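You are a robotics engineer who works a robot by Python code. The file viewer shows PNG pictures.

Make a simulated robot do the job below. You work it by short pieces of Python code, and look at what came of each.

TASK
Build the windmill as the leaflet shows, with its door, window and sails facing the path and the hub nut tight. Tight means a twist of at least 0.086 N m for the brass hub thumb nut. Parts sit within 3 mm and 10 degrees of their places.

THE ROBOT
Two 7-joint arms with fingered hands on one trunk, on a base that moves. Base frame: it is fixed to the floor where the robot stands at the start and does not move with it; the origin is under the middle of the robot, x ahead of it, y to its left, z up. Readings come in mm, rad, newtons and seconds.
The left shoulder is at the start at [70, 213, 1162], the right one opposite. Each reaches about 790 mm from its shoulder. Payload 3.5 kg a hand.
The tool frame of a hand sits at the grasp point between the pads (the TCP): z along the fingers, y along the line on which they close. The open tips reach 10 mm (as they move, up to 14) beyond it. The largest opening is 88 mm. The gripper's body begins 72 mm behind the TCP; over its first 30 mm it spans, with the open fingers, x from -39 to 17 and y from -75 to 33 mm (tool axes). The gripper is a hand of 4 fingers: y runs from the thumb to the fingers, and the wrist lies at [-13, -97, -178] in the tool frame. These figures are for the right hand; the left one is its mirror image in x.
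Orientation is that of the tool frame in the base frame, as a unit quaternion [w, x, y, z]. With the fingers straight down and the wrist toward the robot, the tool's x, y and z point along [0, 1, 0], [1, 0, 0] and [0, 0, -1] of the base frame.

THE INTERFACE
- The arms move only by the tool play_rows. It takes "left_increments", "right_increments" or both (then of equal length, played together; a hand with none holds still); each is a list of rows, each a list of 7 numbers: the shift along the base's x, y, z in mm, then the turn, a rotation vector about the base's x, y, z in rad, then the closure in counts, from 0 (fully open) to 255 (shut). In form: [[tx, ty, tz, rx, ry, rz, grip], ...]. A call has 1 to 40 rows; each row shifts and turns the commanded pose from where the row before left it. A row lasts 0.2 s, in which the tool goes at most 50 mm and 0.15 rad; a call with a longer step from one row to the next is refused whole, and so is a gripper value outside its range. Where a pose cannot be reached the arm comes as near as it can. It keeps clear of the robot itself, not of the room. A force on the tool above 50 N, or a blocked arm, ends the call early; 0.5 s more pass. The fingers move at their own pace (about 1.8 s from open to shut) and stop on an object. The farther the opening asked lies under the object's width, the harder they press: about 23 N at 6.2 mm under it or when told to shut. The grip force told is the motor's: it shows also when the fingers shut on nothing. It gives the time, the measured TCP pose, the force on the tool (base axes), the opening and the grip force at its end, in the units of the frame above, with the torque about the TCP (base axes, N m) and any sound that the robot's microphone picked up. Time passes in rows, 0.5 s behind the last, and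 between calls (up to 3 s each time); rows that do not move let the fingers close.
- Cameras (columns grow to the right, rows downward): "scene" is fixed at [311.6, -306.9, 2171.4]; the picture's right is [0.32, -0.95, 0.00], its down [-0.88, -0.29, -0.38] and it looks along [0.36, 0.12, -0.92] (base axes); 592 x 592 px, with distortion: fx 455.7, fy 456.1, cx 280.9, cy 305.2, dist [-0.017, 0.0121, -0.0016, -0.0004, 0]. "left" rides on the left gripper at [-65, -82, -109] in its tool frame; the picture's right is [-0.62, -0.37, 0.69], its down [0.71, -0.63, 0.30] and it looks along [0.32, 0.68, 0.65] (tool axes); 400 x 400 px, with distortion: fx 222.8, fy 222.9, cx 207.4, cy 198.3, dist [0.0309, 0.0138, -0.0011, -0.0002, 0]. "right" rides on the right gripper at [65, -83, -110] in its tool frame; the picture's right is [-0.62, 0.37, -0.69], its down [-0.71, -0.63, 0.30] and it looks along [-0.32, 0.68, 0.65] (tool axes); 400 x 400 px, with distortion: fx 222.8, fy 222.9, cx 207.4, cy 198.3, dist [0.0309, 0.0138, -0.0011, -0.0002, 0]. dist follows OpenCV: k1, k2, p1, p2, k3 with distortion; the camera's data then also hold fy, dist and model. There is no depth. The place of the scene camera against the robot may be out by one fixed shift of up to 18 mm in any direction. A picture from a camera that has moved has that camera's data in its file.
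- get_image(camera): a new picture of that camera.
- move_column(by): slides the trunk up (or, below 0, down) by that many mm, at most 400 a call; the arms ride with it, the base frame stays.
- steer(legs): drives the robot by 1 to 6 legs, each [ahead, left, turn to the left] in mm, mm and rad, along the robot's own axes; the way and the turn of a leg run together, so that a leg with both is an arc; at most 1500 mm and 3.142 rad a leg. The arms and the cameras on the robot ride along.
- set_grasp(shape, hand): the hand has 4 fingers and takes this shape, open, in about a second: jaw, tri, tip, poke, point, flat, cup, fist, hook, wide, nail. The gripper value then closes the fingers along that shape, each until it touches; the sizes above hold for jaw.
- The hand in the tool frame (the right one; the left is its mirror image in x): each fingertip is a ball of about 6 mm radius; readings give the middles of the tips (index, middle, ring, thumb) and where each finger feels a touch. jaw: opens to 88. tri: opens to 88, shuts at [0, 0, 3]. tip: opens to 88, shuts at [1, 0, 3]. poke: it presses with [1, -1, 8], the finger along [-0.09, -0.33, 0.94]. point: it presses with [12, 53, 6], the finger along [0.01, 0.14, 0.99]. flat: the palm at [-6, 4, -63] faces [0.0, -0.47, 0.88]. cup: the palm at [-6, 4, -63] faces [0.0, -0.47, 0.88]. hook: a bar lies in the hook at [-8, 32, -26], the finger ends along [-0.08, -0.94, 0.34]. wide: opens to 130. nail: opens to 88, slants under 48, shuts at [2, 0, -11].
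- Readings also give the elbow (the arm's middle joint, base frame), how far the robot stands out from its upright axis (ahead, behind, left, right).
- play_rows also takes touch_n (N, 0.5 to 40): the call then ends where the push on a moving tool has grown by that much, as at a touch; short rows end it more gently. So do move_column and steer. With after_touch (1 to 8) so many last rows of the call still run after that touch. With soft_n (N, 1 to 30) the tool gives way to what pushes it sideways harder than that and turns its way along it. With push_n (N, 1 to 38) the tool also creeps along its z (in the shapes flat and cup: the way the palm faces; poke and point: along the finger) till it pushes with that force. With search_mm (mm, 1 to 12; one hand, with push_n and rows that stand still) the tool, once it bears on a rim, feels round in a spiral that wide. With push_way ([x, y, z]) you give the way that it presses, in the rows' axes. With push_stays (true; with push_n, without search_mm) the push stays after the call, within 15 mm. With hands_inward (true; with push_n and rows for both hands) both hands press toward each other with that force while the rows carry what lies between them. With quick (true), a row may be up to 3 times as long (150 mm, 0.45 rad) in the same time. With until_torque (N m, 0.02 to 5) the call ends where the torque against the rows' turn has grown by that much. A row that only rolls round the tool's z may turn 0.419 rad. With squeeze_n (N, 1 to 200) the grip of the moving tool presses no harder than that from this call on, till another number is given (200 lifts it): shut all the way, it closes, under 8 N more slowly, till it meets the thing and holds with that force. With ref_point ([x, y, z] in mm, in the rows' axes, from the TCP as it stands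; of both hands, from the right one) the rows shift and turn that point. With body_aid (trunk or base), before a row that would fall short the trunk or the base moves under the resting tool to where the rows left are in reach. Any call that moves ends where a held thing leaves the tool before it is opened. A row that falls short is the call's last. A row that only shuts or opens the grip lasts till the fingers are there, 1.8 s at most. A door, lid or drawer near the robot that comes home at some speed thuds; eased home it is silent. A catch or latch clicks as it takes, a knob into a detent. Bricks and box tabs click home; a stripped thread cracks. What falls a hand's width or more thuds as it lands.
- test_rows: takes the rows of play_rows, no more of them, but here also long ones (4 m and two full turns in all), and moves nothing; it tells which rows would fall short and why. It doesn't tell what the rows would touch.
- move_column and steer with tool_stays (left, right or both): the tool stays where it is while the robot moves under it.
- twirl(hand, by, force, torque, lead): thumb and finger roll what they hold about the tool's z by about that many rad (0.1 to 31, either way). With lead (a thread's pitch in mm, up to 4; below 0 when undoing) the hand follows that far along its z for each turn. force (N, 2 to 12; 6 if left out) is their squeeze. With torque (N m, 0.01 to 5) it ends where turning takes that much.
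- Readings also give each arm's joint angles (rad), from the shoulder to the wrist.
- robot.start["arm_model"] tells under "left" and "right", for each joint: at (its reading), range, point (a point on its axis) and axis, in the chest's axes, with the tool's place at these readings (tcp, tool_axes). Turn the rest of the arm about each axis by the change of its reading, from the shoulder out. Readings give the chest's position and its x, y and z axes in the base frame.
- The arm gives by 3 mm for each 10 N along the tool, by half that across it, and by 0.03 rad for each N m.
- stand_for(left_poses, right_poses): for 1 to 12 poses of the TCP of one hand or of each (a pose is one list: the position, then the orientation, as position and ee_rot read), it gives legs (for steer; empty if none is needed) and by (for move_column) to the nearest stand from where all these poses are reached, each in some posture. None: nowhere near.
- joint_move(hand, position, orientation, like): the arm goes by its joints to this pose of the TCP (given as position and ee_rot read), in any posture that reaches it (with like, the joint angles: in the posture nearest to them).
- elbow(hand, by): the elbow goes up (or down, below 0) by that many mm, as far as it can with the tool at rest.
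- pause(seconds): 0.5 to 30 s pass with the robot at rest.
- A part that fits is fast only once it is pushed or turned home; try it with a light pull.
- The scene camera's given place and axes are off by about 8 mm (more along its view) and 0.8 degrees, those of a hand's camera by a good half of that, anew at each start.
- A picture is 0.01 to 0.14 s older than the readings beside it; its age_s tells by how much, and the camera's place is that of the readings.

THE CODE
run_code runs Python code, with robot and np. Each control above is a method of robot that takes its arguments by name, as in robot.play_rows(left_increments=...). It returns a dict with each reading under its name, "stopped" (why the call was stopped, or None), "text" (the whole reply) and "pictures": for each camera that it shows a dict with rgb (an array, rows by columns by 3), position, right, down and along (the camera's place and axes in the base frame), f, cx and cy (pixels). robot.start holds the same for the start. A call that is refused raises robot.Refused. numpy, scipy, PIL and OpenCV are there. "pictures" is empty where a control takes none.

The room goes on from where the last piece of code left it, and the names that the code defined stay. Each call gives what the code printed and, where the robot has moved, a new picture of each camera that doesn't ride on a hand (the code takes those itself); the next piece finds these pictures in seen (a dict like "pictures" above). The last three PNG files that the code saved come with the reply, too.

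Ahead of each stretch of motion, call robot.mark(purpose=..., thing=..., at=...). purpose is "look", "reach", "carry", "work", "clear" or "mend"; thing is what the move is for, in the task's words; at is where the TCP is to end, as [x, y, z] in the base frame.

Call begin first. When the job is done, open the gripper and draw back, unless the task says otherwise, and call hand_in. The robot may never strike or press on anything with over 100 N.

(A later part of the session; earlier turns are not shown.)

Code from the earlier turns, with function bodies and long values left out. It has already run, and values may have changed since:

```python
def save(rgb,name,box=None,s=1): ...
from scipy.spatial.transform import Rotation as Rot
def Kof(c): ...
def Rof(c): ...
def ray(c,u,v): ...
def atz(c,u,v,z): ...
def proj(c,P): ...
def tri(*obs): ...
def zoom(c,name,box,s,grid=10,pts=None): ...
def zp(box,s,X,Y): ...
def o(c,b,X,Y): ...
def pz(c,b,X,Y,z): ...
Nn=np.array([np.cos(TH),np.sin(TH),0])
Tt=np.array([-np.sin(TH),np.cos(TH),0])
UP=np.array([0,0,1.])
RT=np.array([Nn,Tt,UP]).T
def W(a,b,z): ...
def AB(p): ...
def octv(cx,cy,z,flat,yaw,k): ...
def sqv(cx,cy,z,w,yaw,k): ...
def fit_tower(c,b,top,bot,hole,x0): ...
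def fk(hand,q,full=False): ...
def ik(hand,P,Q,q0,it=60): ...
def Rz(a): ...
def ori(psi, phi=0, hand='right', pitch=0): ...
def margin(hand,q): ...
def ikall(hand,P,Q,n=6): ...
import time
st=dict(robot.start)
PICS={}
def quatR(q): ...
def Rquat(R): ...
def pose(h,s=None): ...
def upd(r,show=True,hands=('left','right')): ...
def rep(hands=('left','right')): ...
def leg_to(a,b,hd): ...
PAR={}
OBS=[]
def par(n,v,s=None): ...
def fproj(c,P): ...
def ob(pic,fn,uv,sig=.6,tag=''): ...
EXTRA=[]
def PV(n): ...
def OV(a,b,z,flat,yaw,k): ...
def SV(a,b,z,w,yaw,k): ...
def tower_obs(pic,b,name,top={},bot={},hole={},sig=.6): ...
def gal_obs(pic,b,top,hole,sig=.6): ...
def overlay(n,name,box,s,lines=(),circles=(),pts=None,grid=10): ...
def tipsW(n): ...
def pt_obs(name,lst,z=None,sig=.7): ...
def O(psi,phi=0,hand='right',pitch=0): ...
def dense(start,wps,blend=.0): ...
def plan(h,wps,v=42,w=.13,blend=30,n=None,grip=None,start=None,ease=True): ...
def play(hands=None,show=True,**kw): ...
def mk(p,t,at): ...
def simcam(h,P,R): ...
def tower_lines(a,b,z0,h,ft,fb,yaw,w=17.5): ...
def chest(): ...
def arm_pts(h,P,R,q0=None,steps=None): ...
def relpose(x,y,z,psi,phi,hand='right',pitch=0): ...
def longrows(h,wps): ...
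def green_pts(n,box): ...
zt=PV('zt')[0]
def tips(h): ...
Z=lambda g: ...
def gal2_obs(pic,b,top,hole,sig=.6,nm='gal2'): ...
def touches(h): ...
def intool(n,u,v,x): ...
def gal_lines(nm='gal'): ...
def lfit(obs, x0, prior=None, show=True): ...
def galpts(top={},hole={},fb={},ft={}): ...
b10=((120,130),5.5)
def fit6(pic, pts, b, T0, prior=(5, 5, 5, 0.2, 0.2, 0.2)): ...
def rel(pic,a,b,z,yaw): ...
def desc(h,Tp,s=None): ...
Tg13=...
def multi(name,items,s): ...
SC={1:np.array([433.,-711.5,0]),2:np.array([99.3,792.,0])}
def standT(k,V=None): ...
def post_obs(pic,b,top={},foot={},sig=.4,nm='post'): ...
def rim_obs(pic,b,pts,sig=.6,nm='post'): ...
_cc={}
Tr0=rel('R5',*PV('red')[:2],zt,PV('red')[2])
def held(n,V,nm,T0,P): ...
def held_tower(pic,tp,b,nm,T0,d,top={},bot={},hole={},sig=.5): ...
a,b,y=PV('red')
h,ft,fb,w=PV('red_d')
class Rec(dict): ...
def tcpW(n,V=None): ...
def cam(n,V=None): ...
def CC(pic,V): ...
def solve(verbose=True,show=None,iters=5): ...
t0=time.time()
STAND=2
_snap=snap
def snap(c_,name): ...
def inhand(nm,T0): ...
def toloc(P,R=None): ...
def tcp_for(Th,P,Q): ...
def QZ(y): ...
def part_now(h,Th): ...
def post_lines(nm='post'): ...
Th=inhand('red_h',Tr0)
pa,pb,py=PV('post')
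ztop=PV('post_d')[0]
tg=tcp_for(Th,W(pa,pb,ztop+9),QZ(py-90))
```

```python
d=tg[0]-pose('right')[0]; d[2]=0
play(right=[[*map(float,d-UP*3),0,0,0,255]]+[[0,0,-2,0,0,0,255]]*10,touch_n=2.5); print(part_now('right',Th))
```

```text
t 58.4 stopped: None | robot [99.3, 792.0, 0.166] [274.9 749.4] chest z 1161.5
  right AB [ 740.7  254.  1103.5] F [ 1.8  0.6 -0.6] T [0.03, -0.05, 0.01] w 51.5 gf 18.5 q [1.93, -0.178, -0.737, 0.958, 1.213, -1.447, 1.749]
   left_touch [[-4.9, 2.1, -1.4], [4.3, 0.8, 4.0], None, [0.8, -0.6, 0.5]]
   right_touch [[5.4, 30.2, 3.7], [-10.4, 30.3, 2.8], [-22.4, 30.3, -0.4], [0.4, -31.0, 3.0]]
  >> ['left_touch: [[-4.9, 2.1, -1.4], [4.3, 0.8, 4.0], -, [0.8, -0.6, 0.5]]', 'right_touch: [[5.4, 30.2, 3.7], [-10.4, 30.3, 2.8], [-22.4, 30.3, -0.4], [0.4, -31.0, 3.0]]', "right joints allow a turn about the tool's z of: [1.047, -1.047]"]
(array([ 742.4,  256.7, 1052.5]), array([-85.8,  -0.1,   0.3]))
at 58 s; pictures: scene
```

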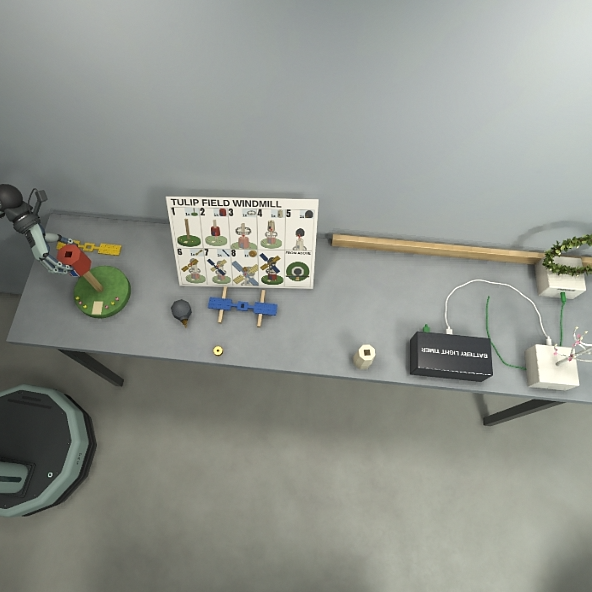

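```python
d=Nn*.6+Tt*.4
play(right=[[*map(float,d-UP*5),0,0,0,255]]+[[0,0,-5,0,0,0,255]]*17,touch_n=5); print(part_now('right',Th))
snap('right','R18'); overlay('R18','a.png',(110,130,310,400),4,lines=post_lines())
```

```text
t 62.4 stopped: None | robot [99.3, 792.0, 0.166] [274.9 749.4] chest z 1160.9
  right AB [ 741.   254.6 1013.4] F [ 0.7 -0.1 -0.4] T [0.0, 0.01, -0.03] w 52.8 gf 18.0 q [1.854, -0.099, -0.452, 0.963, 1.255, -1.232, 1.939]
   left_touch [[-6.4, 2.0, 0.2], [6.4, 0.9, 4.3], None, [2.6, -0.9, 1.5]]
   right_touch [[5.3, 30.4, 3.9], [-10.1, 30.5, 3.4], [-22.5, 30.6, 1.0], [-0.3, -31.0, 3.4]]
  >> ['left_touch: [[-6.4, 2.0, 0.2], [6.4, 0.9, 4.3], -, [2.6, -0.9, 1.5]]', 'right_touch: [[5.3, 30.4, 3.9], [-10.1, 30.5, 3.4], [-22.5, 30.6, 1.0], [-0.3, -31.0, 3.4]]', "right joints allow a turn about the tool's z of: [1.222, -1.396]"]
(array([742.6, 257.3, 962.3]), array([-85.9,  -0.2,   0.2]))
at 62 s; pictures: scene, a.png
```

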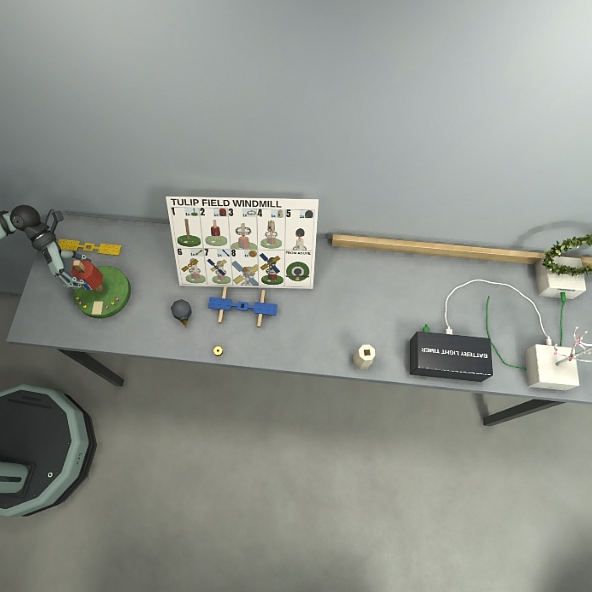

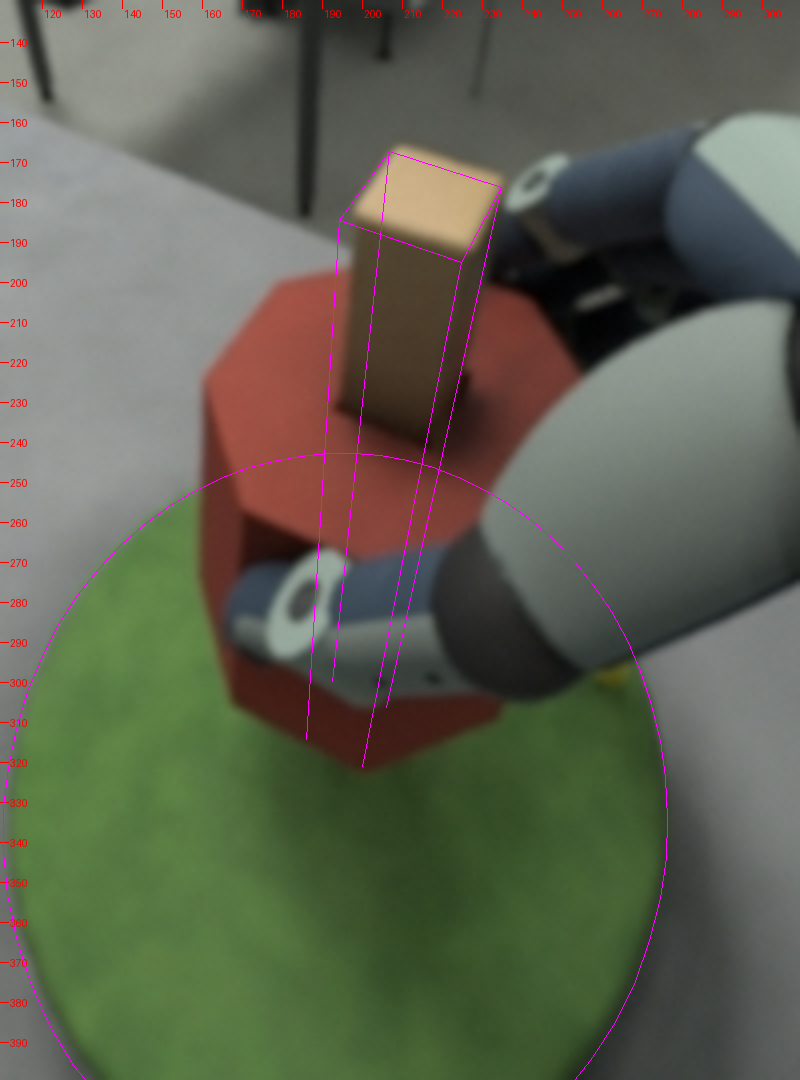

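```python
play(right=[[0,0,-5,0,0,0,255]]*13+[[0,0,-2,0,0,0,255]]*10,touch_n=5); print(part_now('right',Th))
snap('right','R19'); overlay('R19','a.png',(60,0,340,400),2.6,lines=post_lines())
```

```text
t 67.0 stopped: stopped in row 20 (right hand): the force on the tool changed by as much as was asked; the commanded pose now lies on the row's line, as far along as the tool got | robot [99.3, 792.0, 0.166] [274.9 749.4] chest z 1162.0
  right AB [742.5 254.5 938.9] F [ 0.8 -0.8  1.4] T [-0.03, 0.07, 0.01] w 52.7 gf 18.4 q [1.717, -0.065, -0.374, 0.915, 1.162, -1.168, 2.129]
   left_touch [[-7.4, 1.8, 0.5], [6.9, 0.8, 4.2], None, [2.6, -0.6, 0.0]]
   right_touch [[4.7, 30.2, 3.9], [-9.5, 30.4, 2.8], [-23.5, 30.2, 1.5], [1.6, -31.0, 2.7]]
  >> ['left_touch: [[-7.4, 1.8, 0.5], [6.9, 0.8, 4.2], -, [2.6, -0.6, 0.0]]', 'right_touch: [[4.7, 30.2, 3.9], [-9.5, 30.4, 2.8], [-23.5, 30.2, 1.5], [1.6, -31.0, 2.7]]', "right joints allow a turn about the tool's z of: [1.222, -1.571]", "stopped in row 20 (right hand): the force on the tool changed by as much as was asked; the commanded pose now lies on the row's line, as far along as the tool got"]
(array([744. , 257.2, 887.8]), array([-86.1,  -0.2,   0.1]))
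at 67 s; pictures: scene, a.png
```

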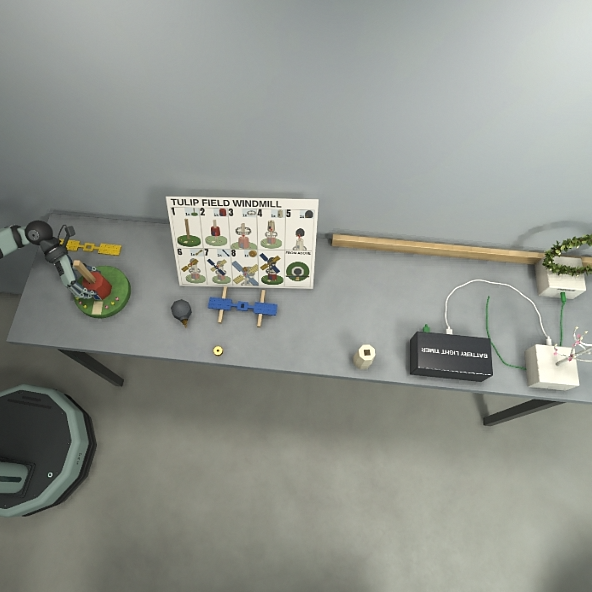

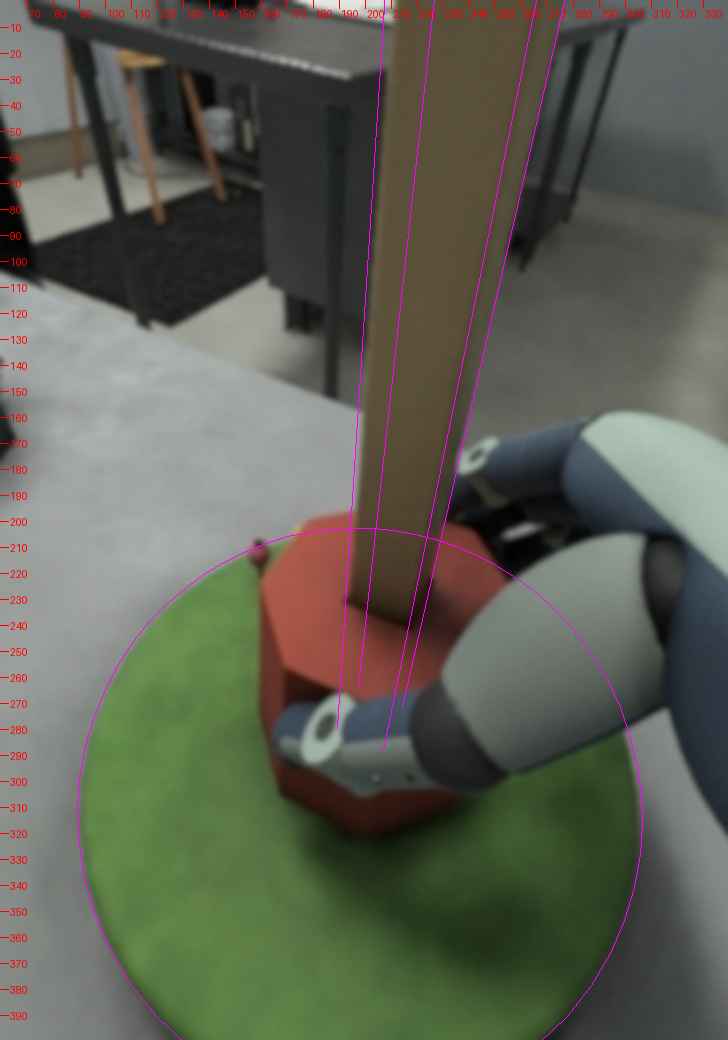

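```python
EXTRA.append(lambda V:(V['post_d'][2]-887.6)/.7)
p,R=pose('right'); back=-(RT@Rz(np.radians(-176))@np.array([0,1,0.]))
w1=(p+back*60+UP*55,R); w2=(W(735,400,1110),O(-140,35)); w3=(W(720,480,1135),O(-70,15)); w4=relpose(430,-230,1135,20,0)
rows=plan('right',[w1,w2,w3,w4],grip=0,blend=50); print(len(rows))
t=robot.test_rows(right_increments=rows)['text']; print(t)
```

```text
30
every row is in reach
right fingertips at the last pose, as now bent (base frame): [[586.0, 657.0, 1132.0], [594.0, 644.0, 1132.0], [601.0, 632.0, 1135.0], [530.0, 619.0, 1133.0]]
at 67 s; pictures: scene
```

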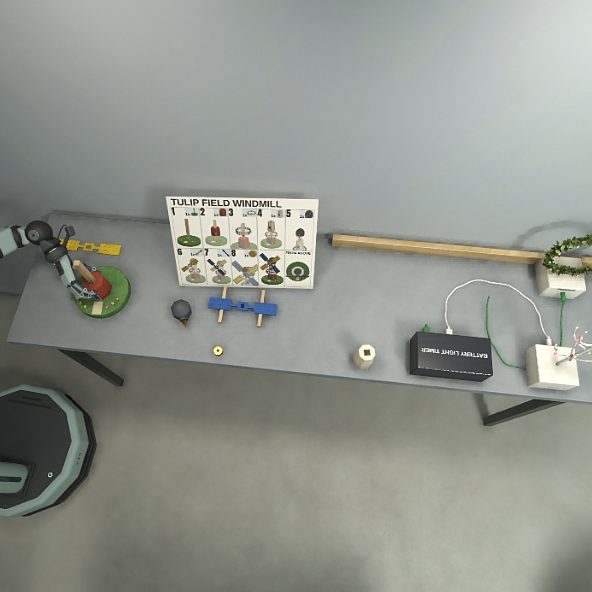

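```python
mk('clear','red lower tower',w4[0])
play(right=[Z(0)],show=False); print(st['right_gripper_width'])
rows=plan('right',[w1,w2,w3,w4],grip=0,blend=50)
play(right=rows)
snap('left','L20'); zoom(PICS['L20'],'a.png',(120,130,300,310),5.5)
```

```text
83.4
t 79.0 stopped: None | robot [99.3, 792.0, 0.166] [274.9 749.4] chest z 1160.8
  right AB [ 688.4  493.5 1137.1] F [-0.1  0.2  0. ] T [-0.01, 0.0, -0.02] w 83.4 gf 0.1 q [2.759, 1.025, 1.0, 2.168, 1.162, -0.293, -0.728]
   left_touch [[-7.2, 1.4, 0.0], [7.1, 1.3, 2.9], None, [2.5, -1.0, 0.5]]
  >> ['left_touch: [[-7.2, 1.4, 0.0], [7.1, 1.3, 2.9], -, [2.5, -1.0, 0.5]]', "right joints allow a turn about the tool's z of: [2.443, -3.491]"]
at 79 s; pictures: scene, a.png
```

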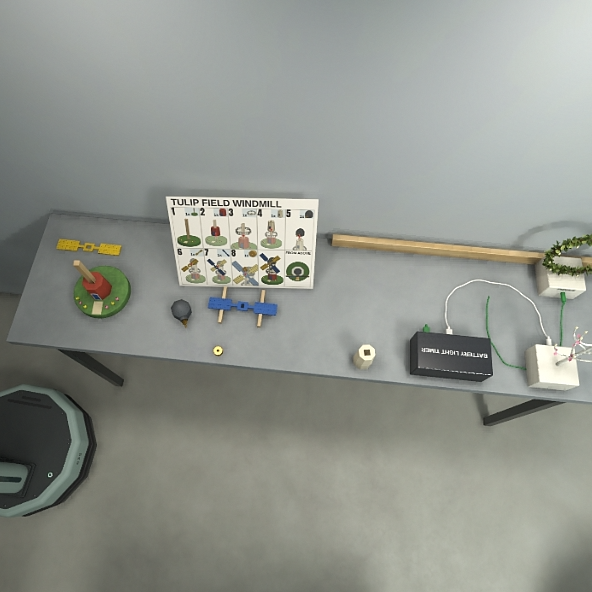

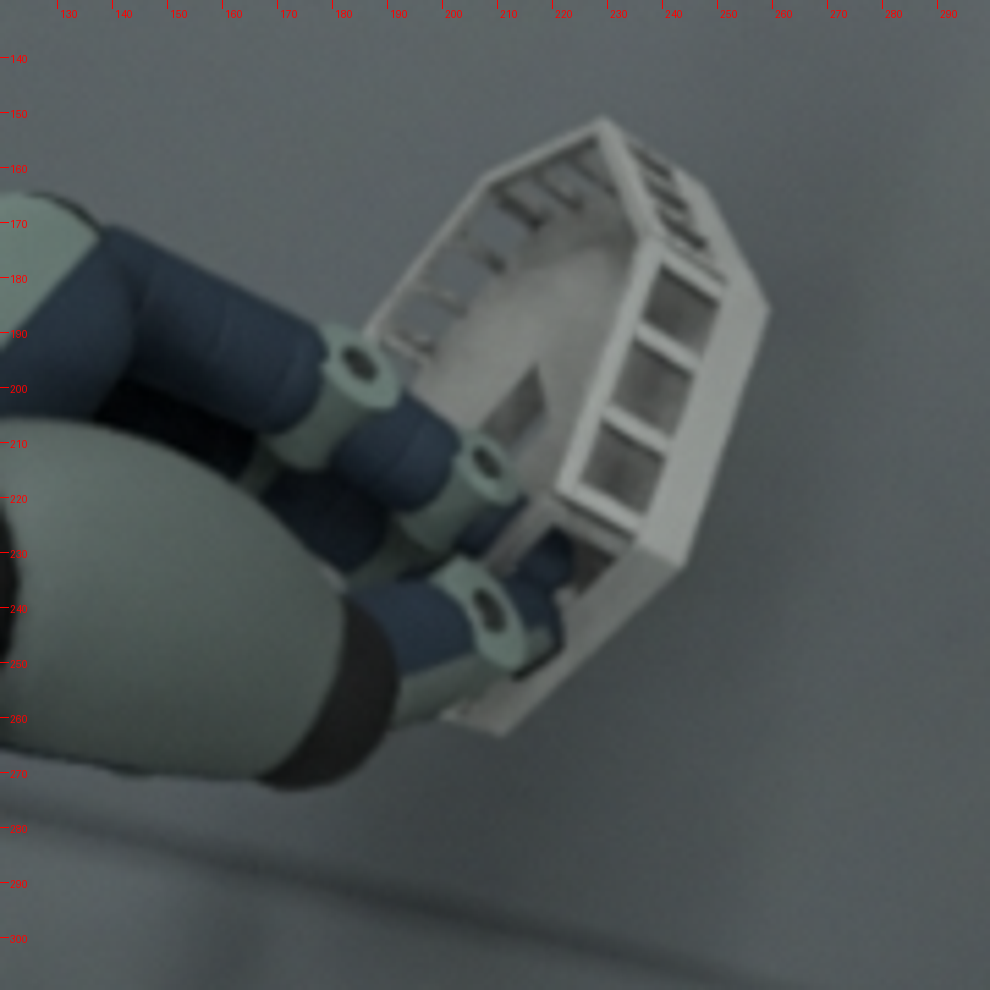

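```python
Tg20=fit6('L20',galpts({7:(484,180),6:(604,122),5:(645,230),4:(556,490)},{3:(538,361),2:(549,412)},{5:(772,307),4:(684,566),3:(503,737),6:(708,190)},{4:(645,541),5:(730,282)}),b10,Tg13)
print(part_now('left',Tg20),Tg20[0],st['left_fingertips'])
mk('carry','white gallery',W(700,257,1110))
leg=leg_to(240,95,0); print(leg)
r=upd(robot.steer(legs=[leg]))
STAND=3; par('s3',[0,0,0],[1.5,1.5,.1]); SC[3]=np.array(st['robot x, y, heading'][:2]+[0.])
snap('left','L21'); snap('right','R21'); save(np.hstack([PICS['L21']['rgb'],PICS['R21']['rgb']]),'c.png',s=2)
overlay('L21','a.png',(170,130,400,400),4,lines=post_lines())
```

```text
fit [-4.034  1.544  3.922 -0.01   0.073 -0.169] sd [0.287 0.682 0.697 0.008 0.007 0.006] res [[0.4, 0.0], [-0.2, 0.4], [1.1, 0.7], [-0.4, 0.1], [-0.2, -0.0], [0.4, 1.9], [-0.4, -0.7], [-0.3, -0.6], [-0.5, -0.3], [-0.9, -1.2], [-0.1, 0.2], [1.0, -0.4]]
(array([ 793.9,  943.2, 1127.7]), array([-11.2,   7.8,  -2.5])) [-2.1 41.8 29.9] [[-5.8, 3.2, 1.4], [8.3, 2.0, 1.4], [20.5, -3.7, -54.3], [0.5, -2.6, 1.1]]
[-14.982380604045504, -655.2243165469321, 0.06089280275926284]
t 82.7 stopped: None | robot [219.0, 138.7, 0.239] [244.6  85.9] chest z 1161.5
  left AB [ 700.6  320.8 1148.5] F [ 0.4 -0.3  0. ] T [0.02, 0.03, 0.02] w 0.0 gf 22.0 q [2.786, 0.942, 0.969, 2.227, 1.176, -0.03, -0.389]
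  right AB [ 675.1 -138.  1135.2] F [ 0.4  0.3 -0.3] T [0.0, 0.0, 0.0] w 83.4 gf 0.0 q [2.758, 1.021, 1.002, 2.166, 1.161, -0.293, -0.726]
   left_touch [[-6.9, 1.9, -0.2], [7.1, 0.5, 3.3], None, [2.6, -1.1, -0.6]]
at 83 s; pictures: scene, c.png, a.png
```

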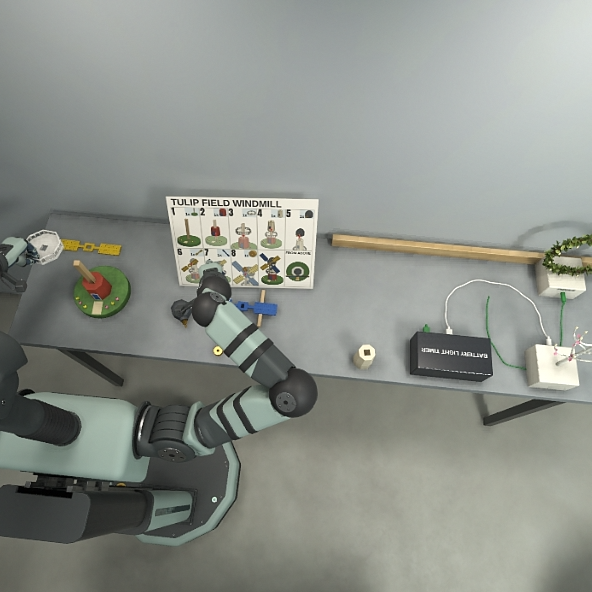

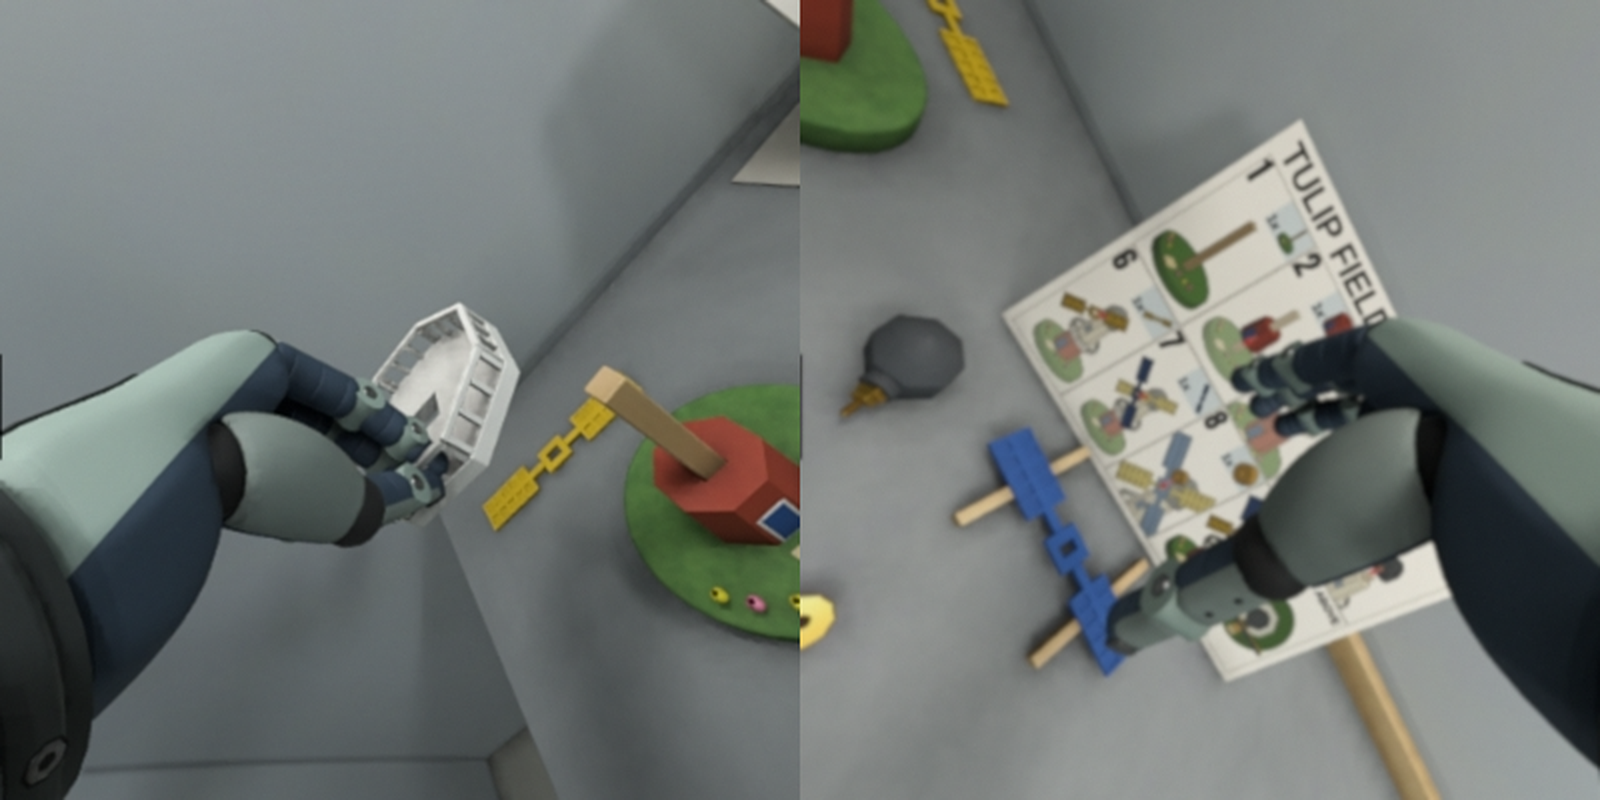

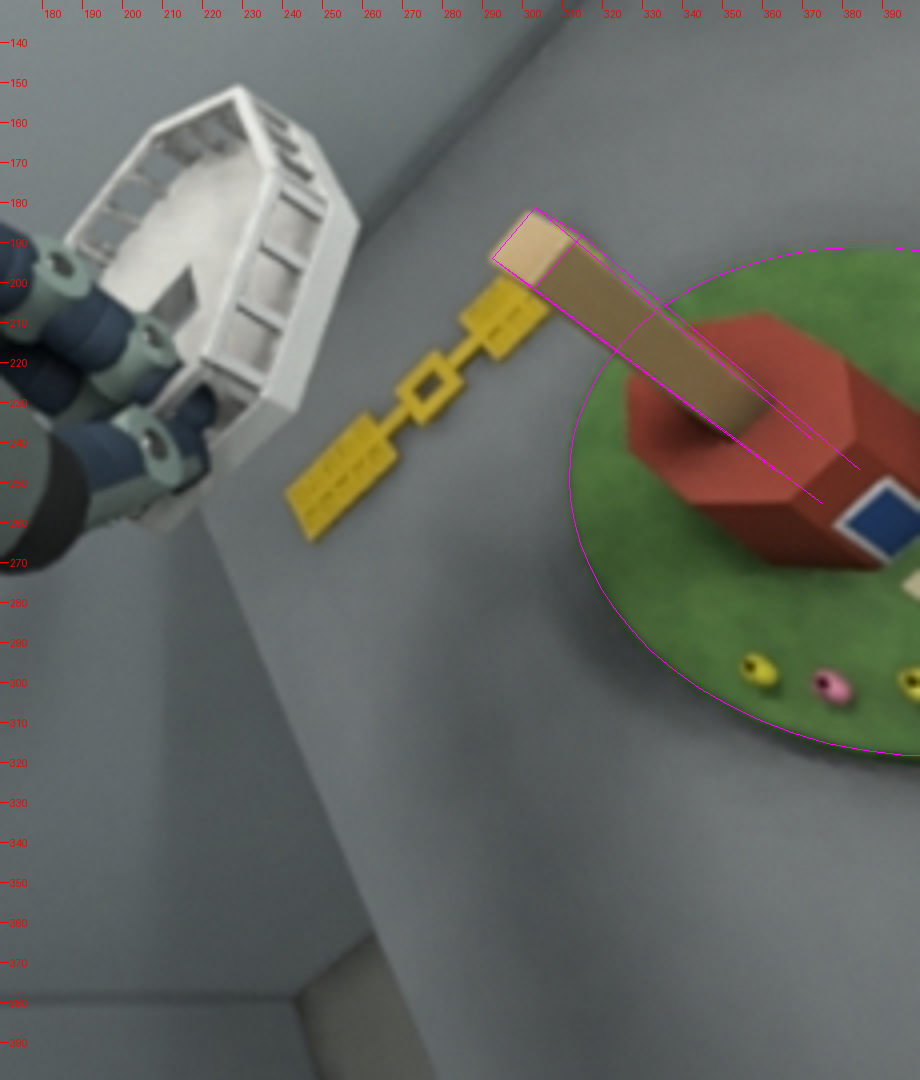

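```python
snap('scene','S21')
h_,fl,fh,w_=PV('gal_d'); fo=PV('gal_o')[0]
def gal_held_lines(n,Th):
    p,R=tcpW(n); f=lambda P:p+R@(Th[0]+Th[1]@P)
    return [[f(octv(0,0,h_,fl,0,k)) for k in range(9)],[f(octv(0,0,0,fo,0,k)) for k in range(9)],[f(sqv(0,0,fh,w_,0,k)) for k in range(5)]]
zoom(PICS['L21'],'a.png',(178,143,268,270),9)
overlay('S21','b.png',(15,222,85,275),16,lines=gal_held_lines('L21',Tg20))
zoom(PICS['L21'],'c.png',(285,170,400,280),9)
```

```text
at 83 s; pictures: a.png, b.png, c.png
```

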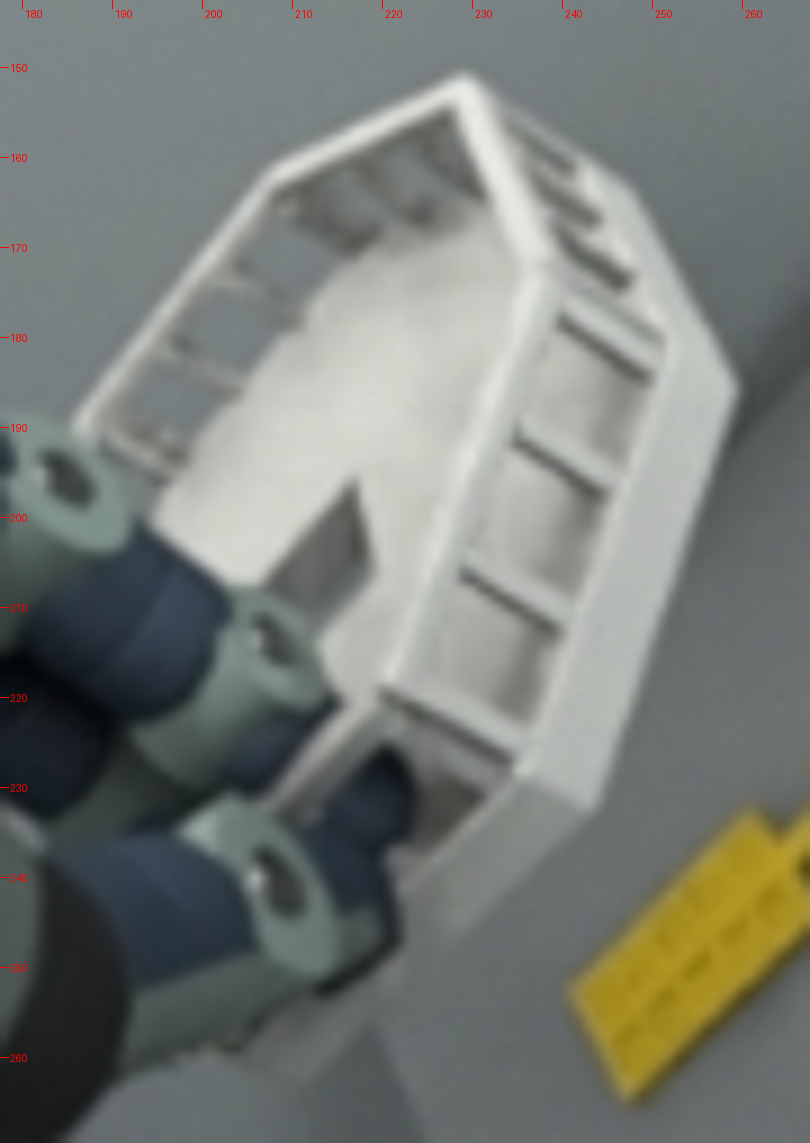

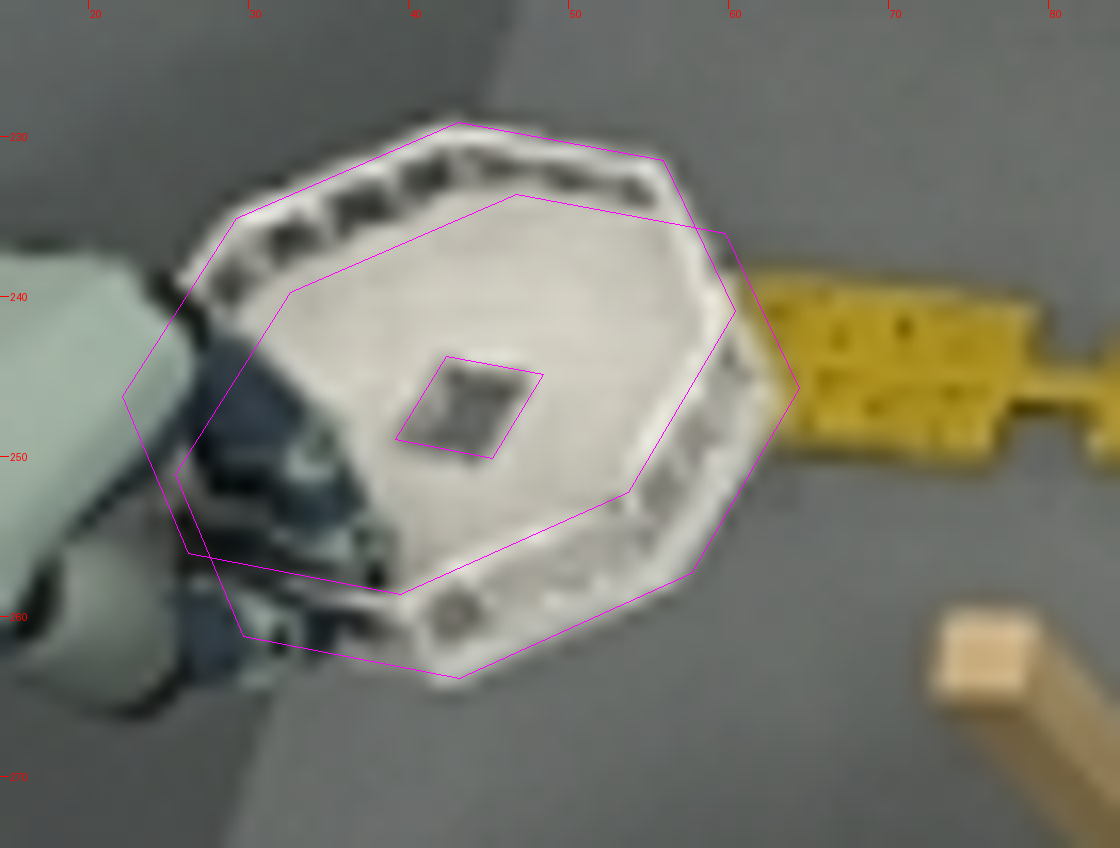

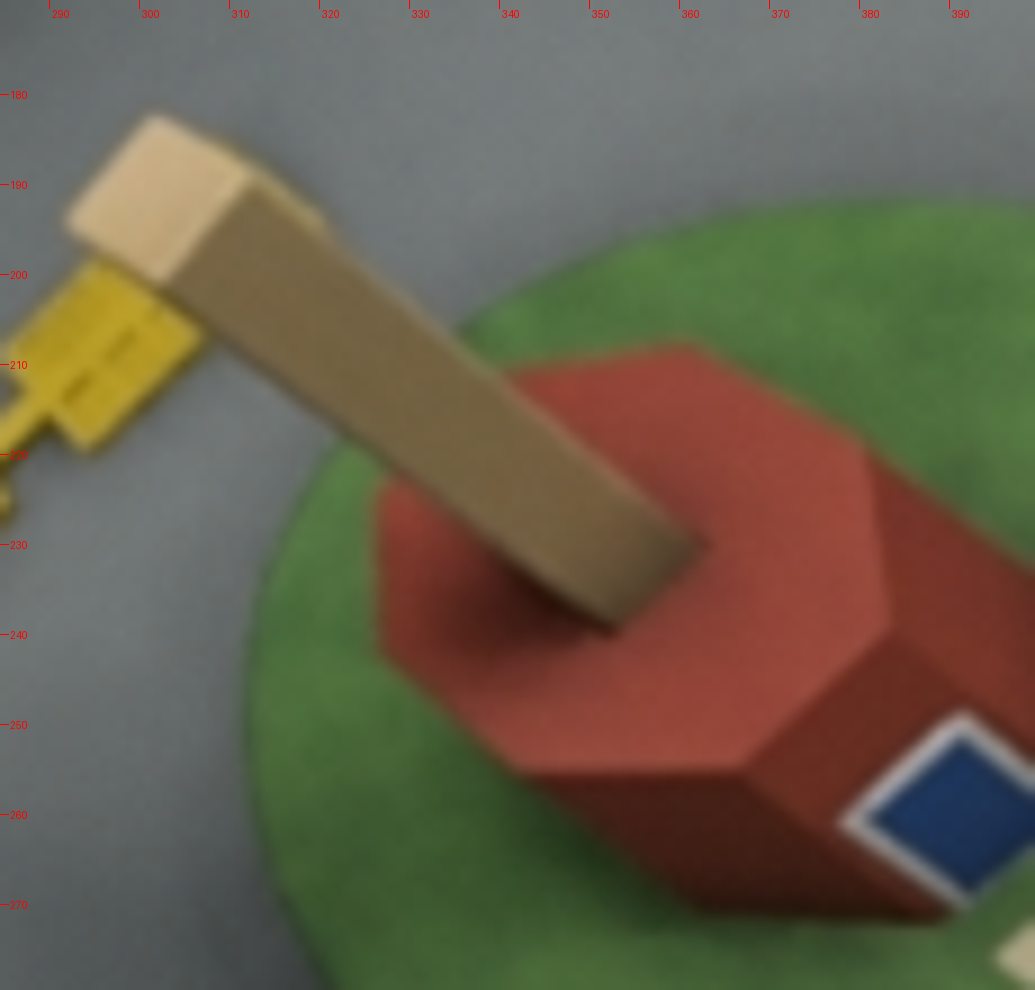

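```python
bc=((285,170),9)
post_obs('L21',bc,{0:(62,220),3:(157,112),2:(251,178),1:(161,290)})
post_obs('R18',((110,130),4),{2:(396,145),1:(503,176),0:(468,250),3:(352,211)},sig=1.)
par('red_p',[0,0,0],[.7,.7,2])
for k,p in {3:(742,768),4:(893,627),5:(862,442),6:(693,342),2:(522,770),1:(380,652),0:(376,490)}.items():
    ob('L21',lambda V,k=k:OV(V['post'][0]+V['red_p'][0],V['post'][1]+V['red_p'][1],V['post_d'][2]+V['red_d'][0],V['red_d'][1],V['post'][2]+V['red_p'][2],k),zp(*bc,*p),.5,'red on post%d'%k)
par('gal_h',[0]*6,[4,4,4,.1,.1,.1]); Tg0=Tg20
def held_gal(pic,tp,b,nm,T0,top={},hole={},fb={},ft={},sig=.5):
    for k,p in top.items(): ob(pic,lambda V,k=k:held(tp,V,nm,T0,octv(0,0,V['gal_d'][0],V['gal_d'][1],0,k)),zp(*b,*p),sig*1.4,nm+' top%d'%k)
    for k,p in hole.items(): ob(pic,lambda V,k=k:held(tp,V,nm,T0,sqv(0,0,V['gal_d'][2],V['gal_d'][3],0,k)),zp(*b,*p),sig,nm+' hole%d'%k)
    for k,p in fb.items(): ob(pic,lambda V,k=k:held(tp,V,nm,T0,octv(0,0,0,V['gal_o'][0],0,k)),zp(*b,*p),sig,nm+' fb%d'%k)
    for k,p in ft.items(): ob(pic,lambda V,k=k:held(tp,V,nm,T0,octv(0,0,V['gal_d'][2],V['gal_o'][0],0,k)),zp(*b,*p),sig*1.4,nm+' ft%d'%k)
held_gal('L21','L21',((178,143),9),'gal_h',Tg0,{7:(271,176),6:(463,86),5:(537,262),4:(390,680),0:(82,428)},{3:(356,474),2:(376,575)},{5:(741,388),4:(598,805),6:(636,190),3:(305,1087)},{4:(528,768),5:(672,340)})
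held_gal('S21','L21',((15,222),16),'gal_h',Tg0,{0:(453,130),7:(657,166),6:(718,305),1:(237,222),5:(618,490)},{0:(445,362),3:(535,378),2:(493,467),1:(402,445)},{4:(448,688),5:(690,580)},sig=.4)
pt_obs('leaf BL',[('R21',((0,0),2),201,314)]); pt_obs('leaf TL',[('R21',((0,0),2),502,119)]); pt_obs('leaf BR',[('R21',((0,0),2),427,682)])
pt_obs('bluehole',[('R21',((0,0),2),267,547)]); pt_obs('blue far-left',[('R21',((0,0),2),230,428)]); pt_obs('blue near-left',[('R21',((0,0),2),188,445)]);pt_obs('blue near-right',[('R21',((0,0),2),308,675)])
solve(show=['c_left','c_right','s2','s3','post','post_d','red_p','gal_d','gal_h','p_L21'])
Thg=inhand('gal_h',Tg0); print(part_now('left',Thg),Thg[0])
```

```text
c_left [ 0.26 -0.06  0.03] [  3.8  -2.8 -10.4] sd [0.11 0.1  0.1 ] [0.7 0.8 0.9]
c_right [ 0.3  -0.19 -0.31] [-2.4  3.2 -1.5] sd [0.09 0.1  0.11] [0.6 0.6 0.8]
s2 [1.4 0.1 0. ] sd [1.2 1.  0.1]
s3 [-0.5 -0.4 -0. ] sd [0.8 0.9 0.1]
post [742.9 257.6   4.6] sd [1.  1.  0.5]
post_d [1067.1   15.5  887.8   84.1] sd [0.6 0.2 0.6 0.3]
red_p [ 0.5 -0.1 -0.7] sd [0.5 0.4 0.6]
gal_d [21.3 89.6  7.4 17.4] sd [0.3 0.4 0.3 0.1]
gal_h [ 0.  -1.2 -1.6] [-0.4  0.2  0.1] sd [0.8 1.  0.7] [0.4 0.4 0.3]
p_L21 [-0.01  0.06 -0.02] [-0.  -0.1 -0. ] sd [0.11 0.11 0.11] [0.4 0.4 0.4]
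rms 0.63 worst [('L9', 'gal3 top1', [-0.2, 1.7]), ('R15', 'post top0', [-0.9, -0.9]), ('L9', 'gal3 top4', [-1.2, -0.8]), ('S0', 'gal top2', [-0.1, -1.1]), ('R16', 'post foot0', [1.7, 1.4])]
(array([ 744.9,  316.3, 1127.6]), array([-6.9,  7.9, -2.6])) [-2.1 40.5 28.3]
at 83 s; pictures: none, as the robot has not moved
```

```python
pa,pb,py=PV('post'); ztop=PV('post_d')[0]
tg=tcp_for(Thg,W(pa,pb,ztop+12),QZ(py))
mk('carry','white gallery',tcp_for(Thg,W(pa,pb,952),QZ(py))[0])
rows=plan('left',[(tg[0]+UP*14+Tt*12,tg[1]),tg],v=18,w=.06,blend=16); print(len(rows))
play(left=rows); print(part_now('left',Thg))
snap('left','L22'); snap('scene','S22')
h_,fl,fh,w_=PV('gal_d'); fo=PV('gal_o')[0]
overlay('L22','a.png',(178,143,298,290),7,lines=gal_held_lines('L22',Thg)+post_lines())
overlay('S22','b.png',(40,230,130,320),11,lines=gal_held_lines('L22',Thg)+post_lines()[:1])
```

```text
7
t 85.0 stopped: None | robot [218.9, 139.2, 0.239] [244.6  86.4] chest z 1160.5
  left AB [ 695.9  257.3 1095. ] F [-1.6  0.7 -1.1] T [-0.01, 0.02, 0.01] w 0.0 gf 21.8 q [2.658, 0.469, 0.979, 2.44, 1.257, 0.271, 0.382]
   left_touch [[-7.4, 2.3, 0.7], [7.2, 0.0, 3.2], None, [2.1, -0.9, 0.6]]
  >> ['left_touch: [[-7.4, 2.3, 0.7], [7.2, 0.0, 3.2], -, [2.1, -0.9, 0.6]]', "left joints allow a turn about the tool's z of: [3.491, -3.491]"]
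(array([ 742.4,  262.5, 1080.4]), array([ 4.4,  0.2, -0.1]))
at 85 s; pictures: scene, a.png, b.png
```

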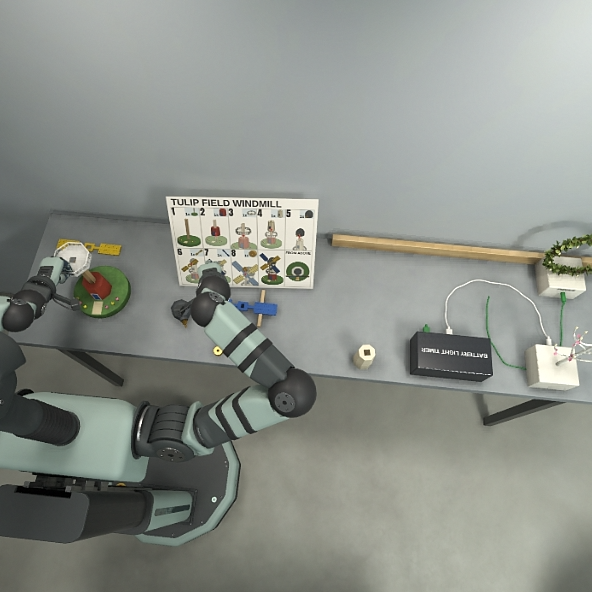

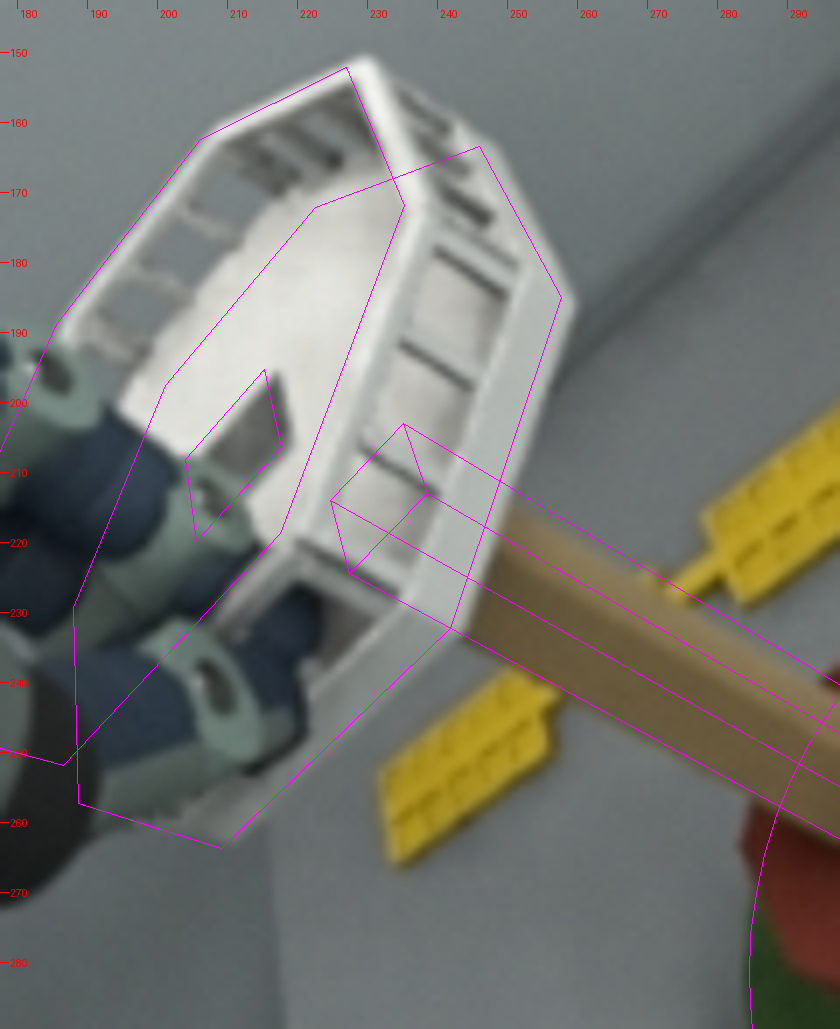

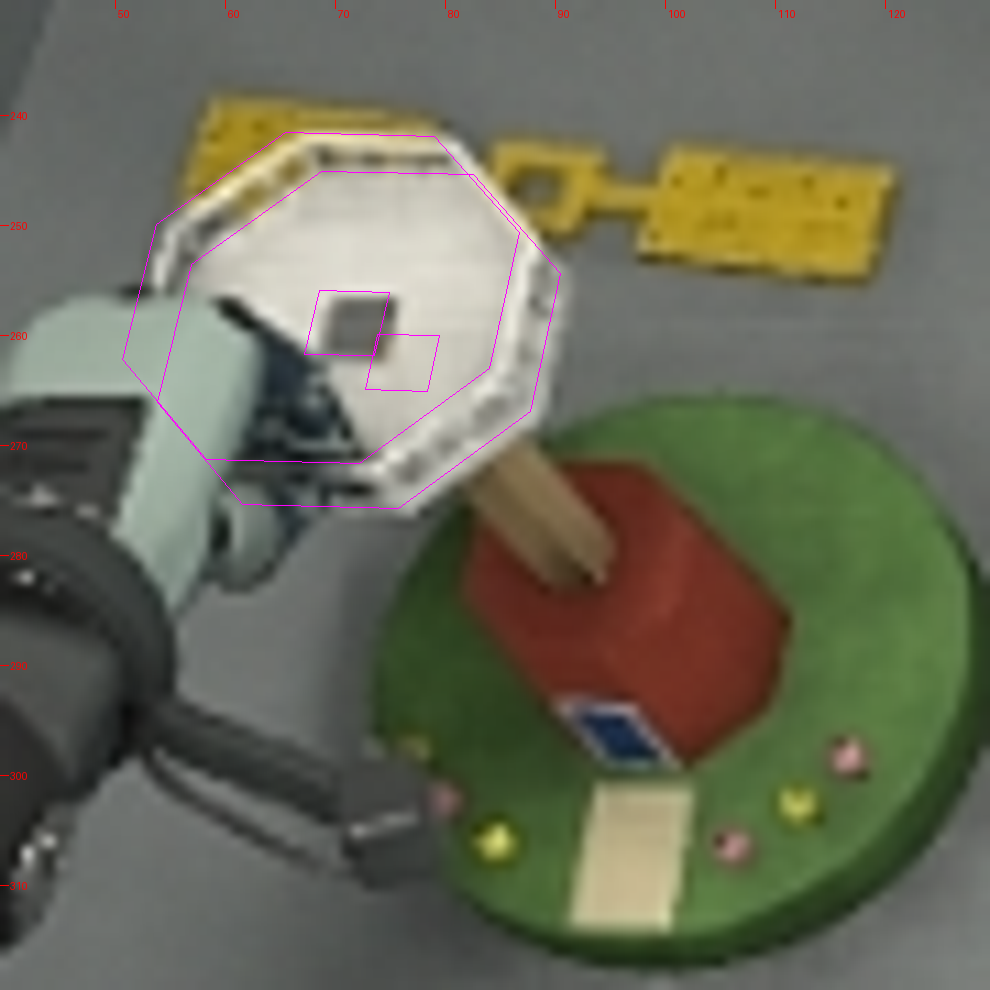

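```python
MOUNT={}
for h,names in (('left',['L0','L1','L21','L20','L14']),('right',['R0','R1','R21','R14'])):
    ts=[];Rs=[]
    for n in names:
        c=PICS[n]; p,R=c['tcp']; ts.append(R.T@(c['position']-p)); Rs.append(R.T@Rof(c))
    print(h,np.array(ts).round(2).tolist()); MOUNT[h]=(np.mean(ts,0),Rot.from_matrix(Rs).mean().as_matrix())
def tcp_from_pic(c):
    t,Q=MOUNT[c['cam']]; R=Rof(c)@Q.T; return c['position']-R@t,R
for n,c in PICS.items():
    if c['cam']!='scene':
        p,R=tcp_from_pic(c); d=AB(p-c['tcp'][0]); 
        if np.linalg.norm(d)>.5: print(n,d,np.degrees(Rot.from_matrix(R@c['tcp'][1].T).magnitude()).round(2))
        c['tcp']=(p,R)
def snap(c_,name):
    c=_snap(c_,name)
    if c_!='scene':
        c['stand']=STAND; c['tcp']=tcp_from_pic(c); st[c_+'_position']=c['tcp'][0].tolist(); st[c_+'_ee_rot']=Rquat(c['tcp'][1])
    return c
def fresh(h): snap(h,'tmp'); return pose(h)
fresh('left'); print(part_now('left',Thg),AB(tg[0]-pose('left')[0]))
solve(show=['c_left','c_right','s2','s3','post','post_d','gal_h'])
Thg=inhand('gal_h',Tg0); print(part_now('left',Thg))
overlay('L22','a.png',(178,143,400,330),4.5,lines=gal_held_lines('L22',Thg)+post_lines())
```

```text
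left [[-64.46, -83.46, -109.89], [-62.64, -83.67, -109.29], [-61.57, -81.9, -110.57], [-62.92, -81.75, -107.88], [-63.16, -80.87, -108.26]]
right [[65.99, -82.3, -111.19], [64.15, -84.14, -110.2], [64.87, -83.92, -110.94], [67.05, -82.79, -111.24]]
L0 [-1.3 -1.2  0.8] 0.08
R0 [1.  0.3 0.2] 0.06
L1 [-1.4  0.1 -0. ] 0.1
R1 [-0.8 -1.3 -0.7] 0.04
R2 [ 0.6 -0.6  1.6] 0.21
R3 [ 1.2 -1.2  1. ] 0.12
L3 [-2.   1.7  1.8] 0.3
R4 [ 2.2  0.2 -0.5] 0.21
L4 [ 1.2 -0.1 -0.4] 0.19
R5 [ 2.1  0.3 -0.5] 0.14
L5 [0.2 0.3 1.1] 0.28
L6 [-1.7  0.7  1.1] 0.1
R7 [-0.3 -0.5  1. ] 0.14
L7 [-0.6 -0.8  2. ] 0.23
L8 [ 1.3  1.6 -0.5] 0.09
L9 [1.5 1.4 1.5] 0.2
L10 [-0.4  0.2  0.6] 0.07
L11 [-0.1 -0.8  0.4] 0.14
L12 [-0.9  1.1 -0.8] 0.09
R13 [ 1.5 -0.2 -0.1] 0.16
L14 [ 1.5 -0.3 -0.7] 0.06
R14 [ 0.8 -0.2  1.1] 0.22
R15 [-0.6  0.  -0.3] 0.22
R16 [ 0.9 -1.3  0.3] 0.17
R17 [-0.9 -1.6  0.5] 0.23
R18 [-1.9 -1.2  0. ] 0.13
R19 [-2.2 -1.2 -1.3] 0.19
L20 [ 0.9  0.2 -1. ] 0.13
L21 [0.2 1.2 1.3] 0.12
R21 [-0.1 -0.6  0.2] 0.18
L22 [ 0.8  0.7 -0.5] 0.11
(array([ 743.2,  263.1, 1079.9]), array([ 4.3,  0.1, -0.1])) [-0.3 -5.8 -0.9]
c_left [ 0.32 -0.05  0.04] [  3.9  -2.5 -10.5] sd [0.11 0.1  0.1 ] [0.7 0.8 0.9]
c_right [ 0.24 -0.22 -0.35] [-2.2  2.7 -1.2] sd [0.09 0.1  0.11] [0.6 0.6 0.8]
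s2 [ 1.2 -0.1  0. ] sd [1.2 1.  0.1]
s3 [-0.8 -0.4 -0. ] sd [0.8 0.9 0.1]
post [742.4 257.3   4.5] sd [1.  1.  0.5]
post_d [1067.4   15.4  888.    84. ] sd [0.6 0.2 0.6 0.3]
gal_h [-1.1 -1.8 -0.5] [-0.3  0.2  0.1] sd [0.8 1.  0.7] [0.4 0.3 0.3]
rms 0.61 worst [('L9', 'gal3 top1', [-0.2, 1.7]), ('R15', 'post top0', [-0.9, -0.9]), ('L9', 'gal3 top4', [-1.2, -0.8]), ('R16', 'post foot0', [1.7, 1.4]), ('S0', 'gal top2', [-0.1, -1.1])]
(array([ 742.9,  261.8, 1078.6]), array([ 4.3,  0.1, -0. ]))
at 85 s; pictures: a.png
```

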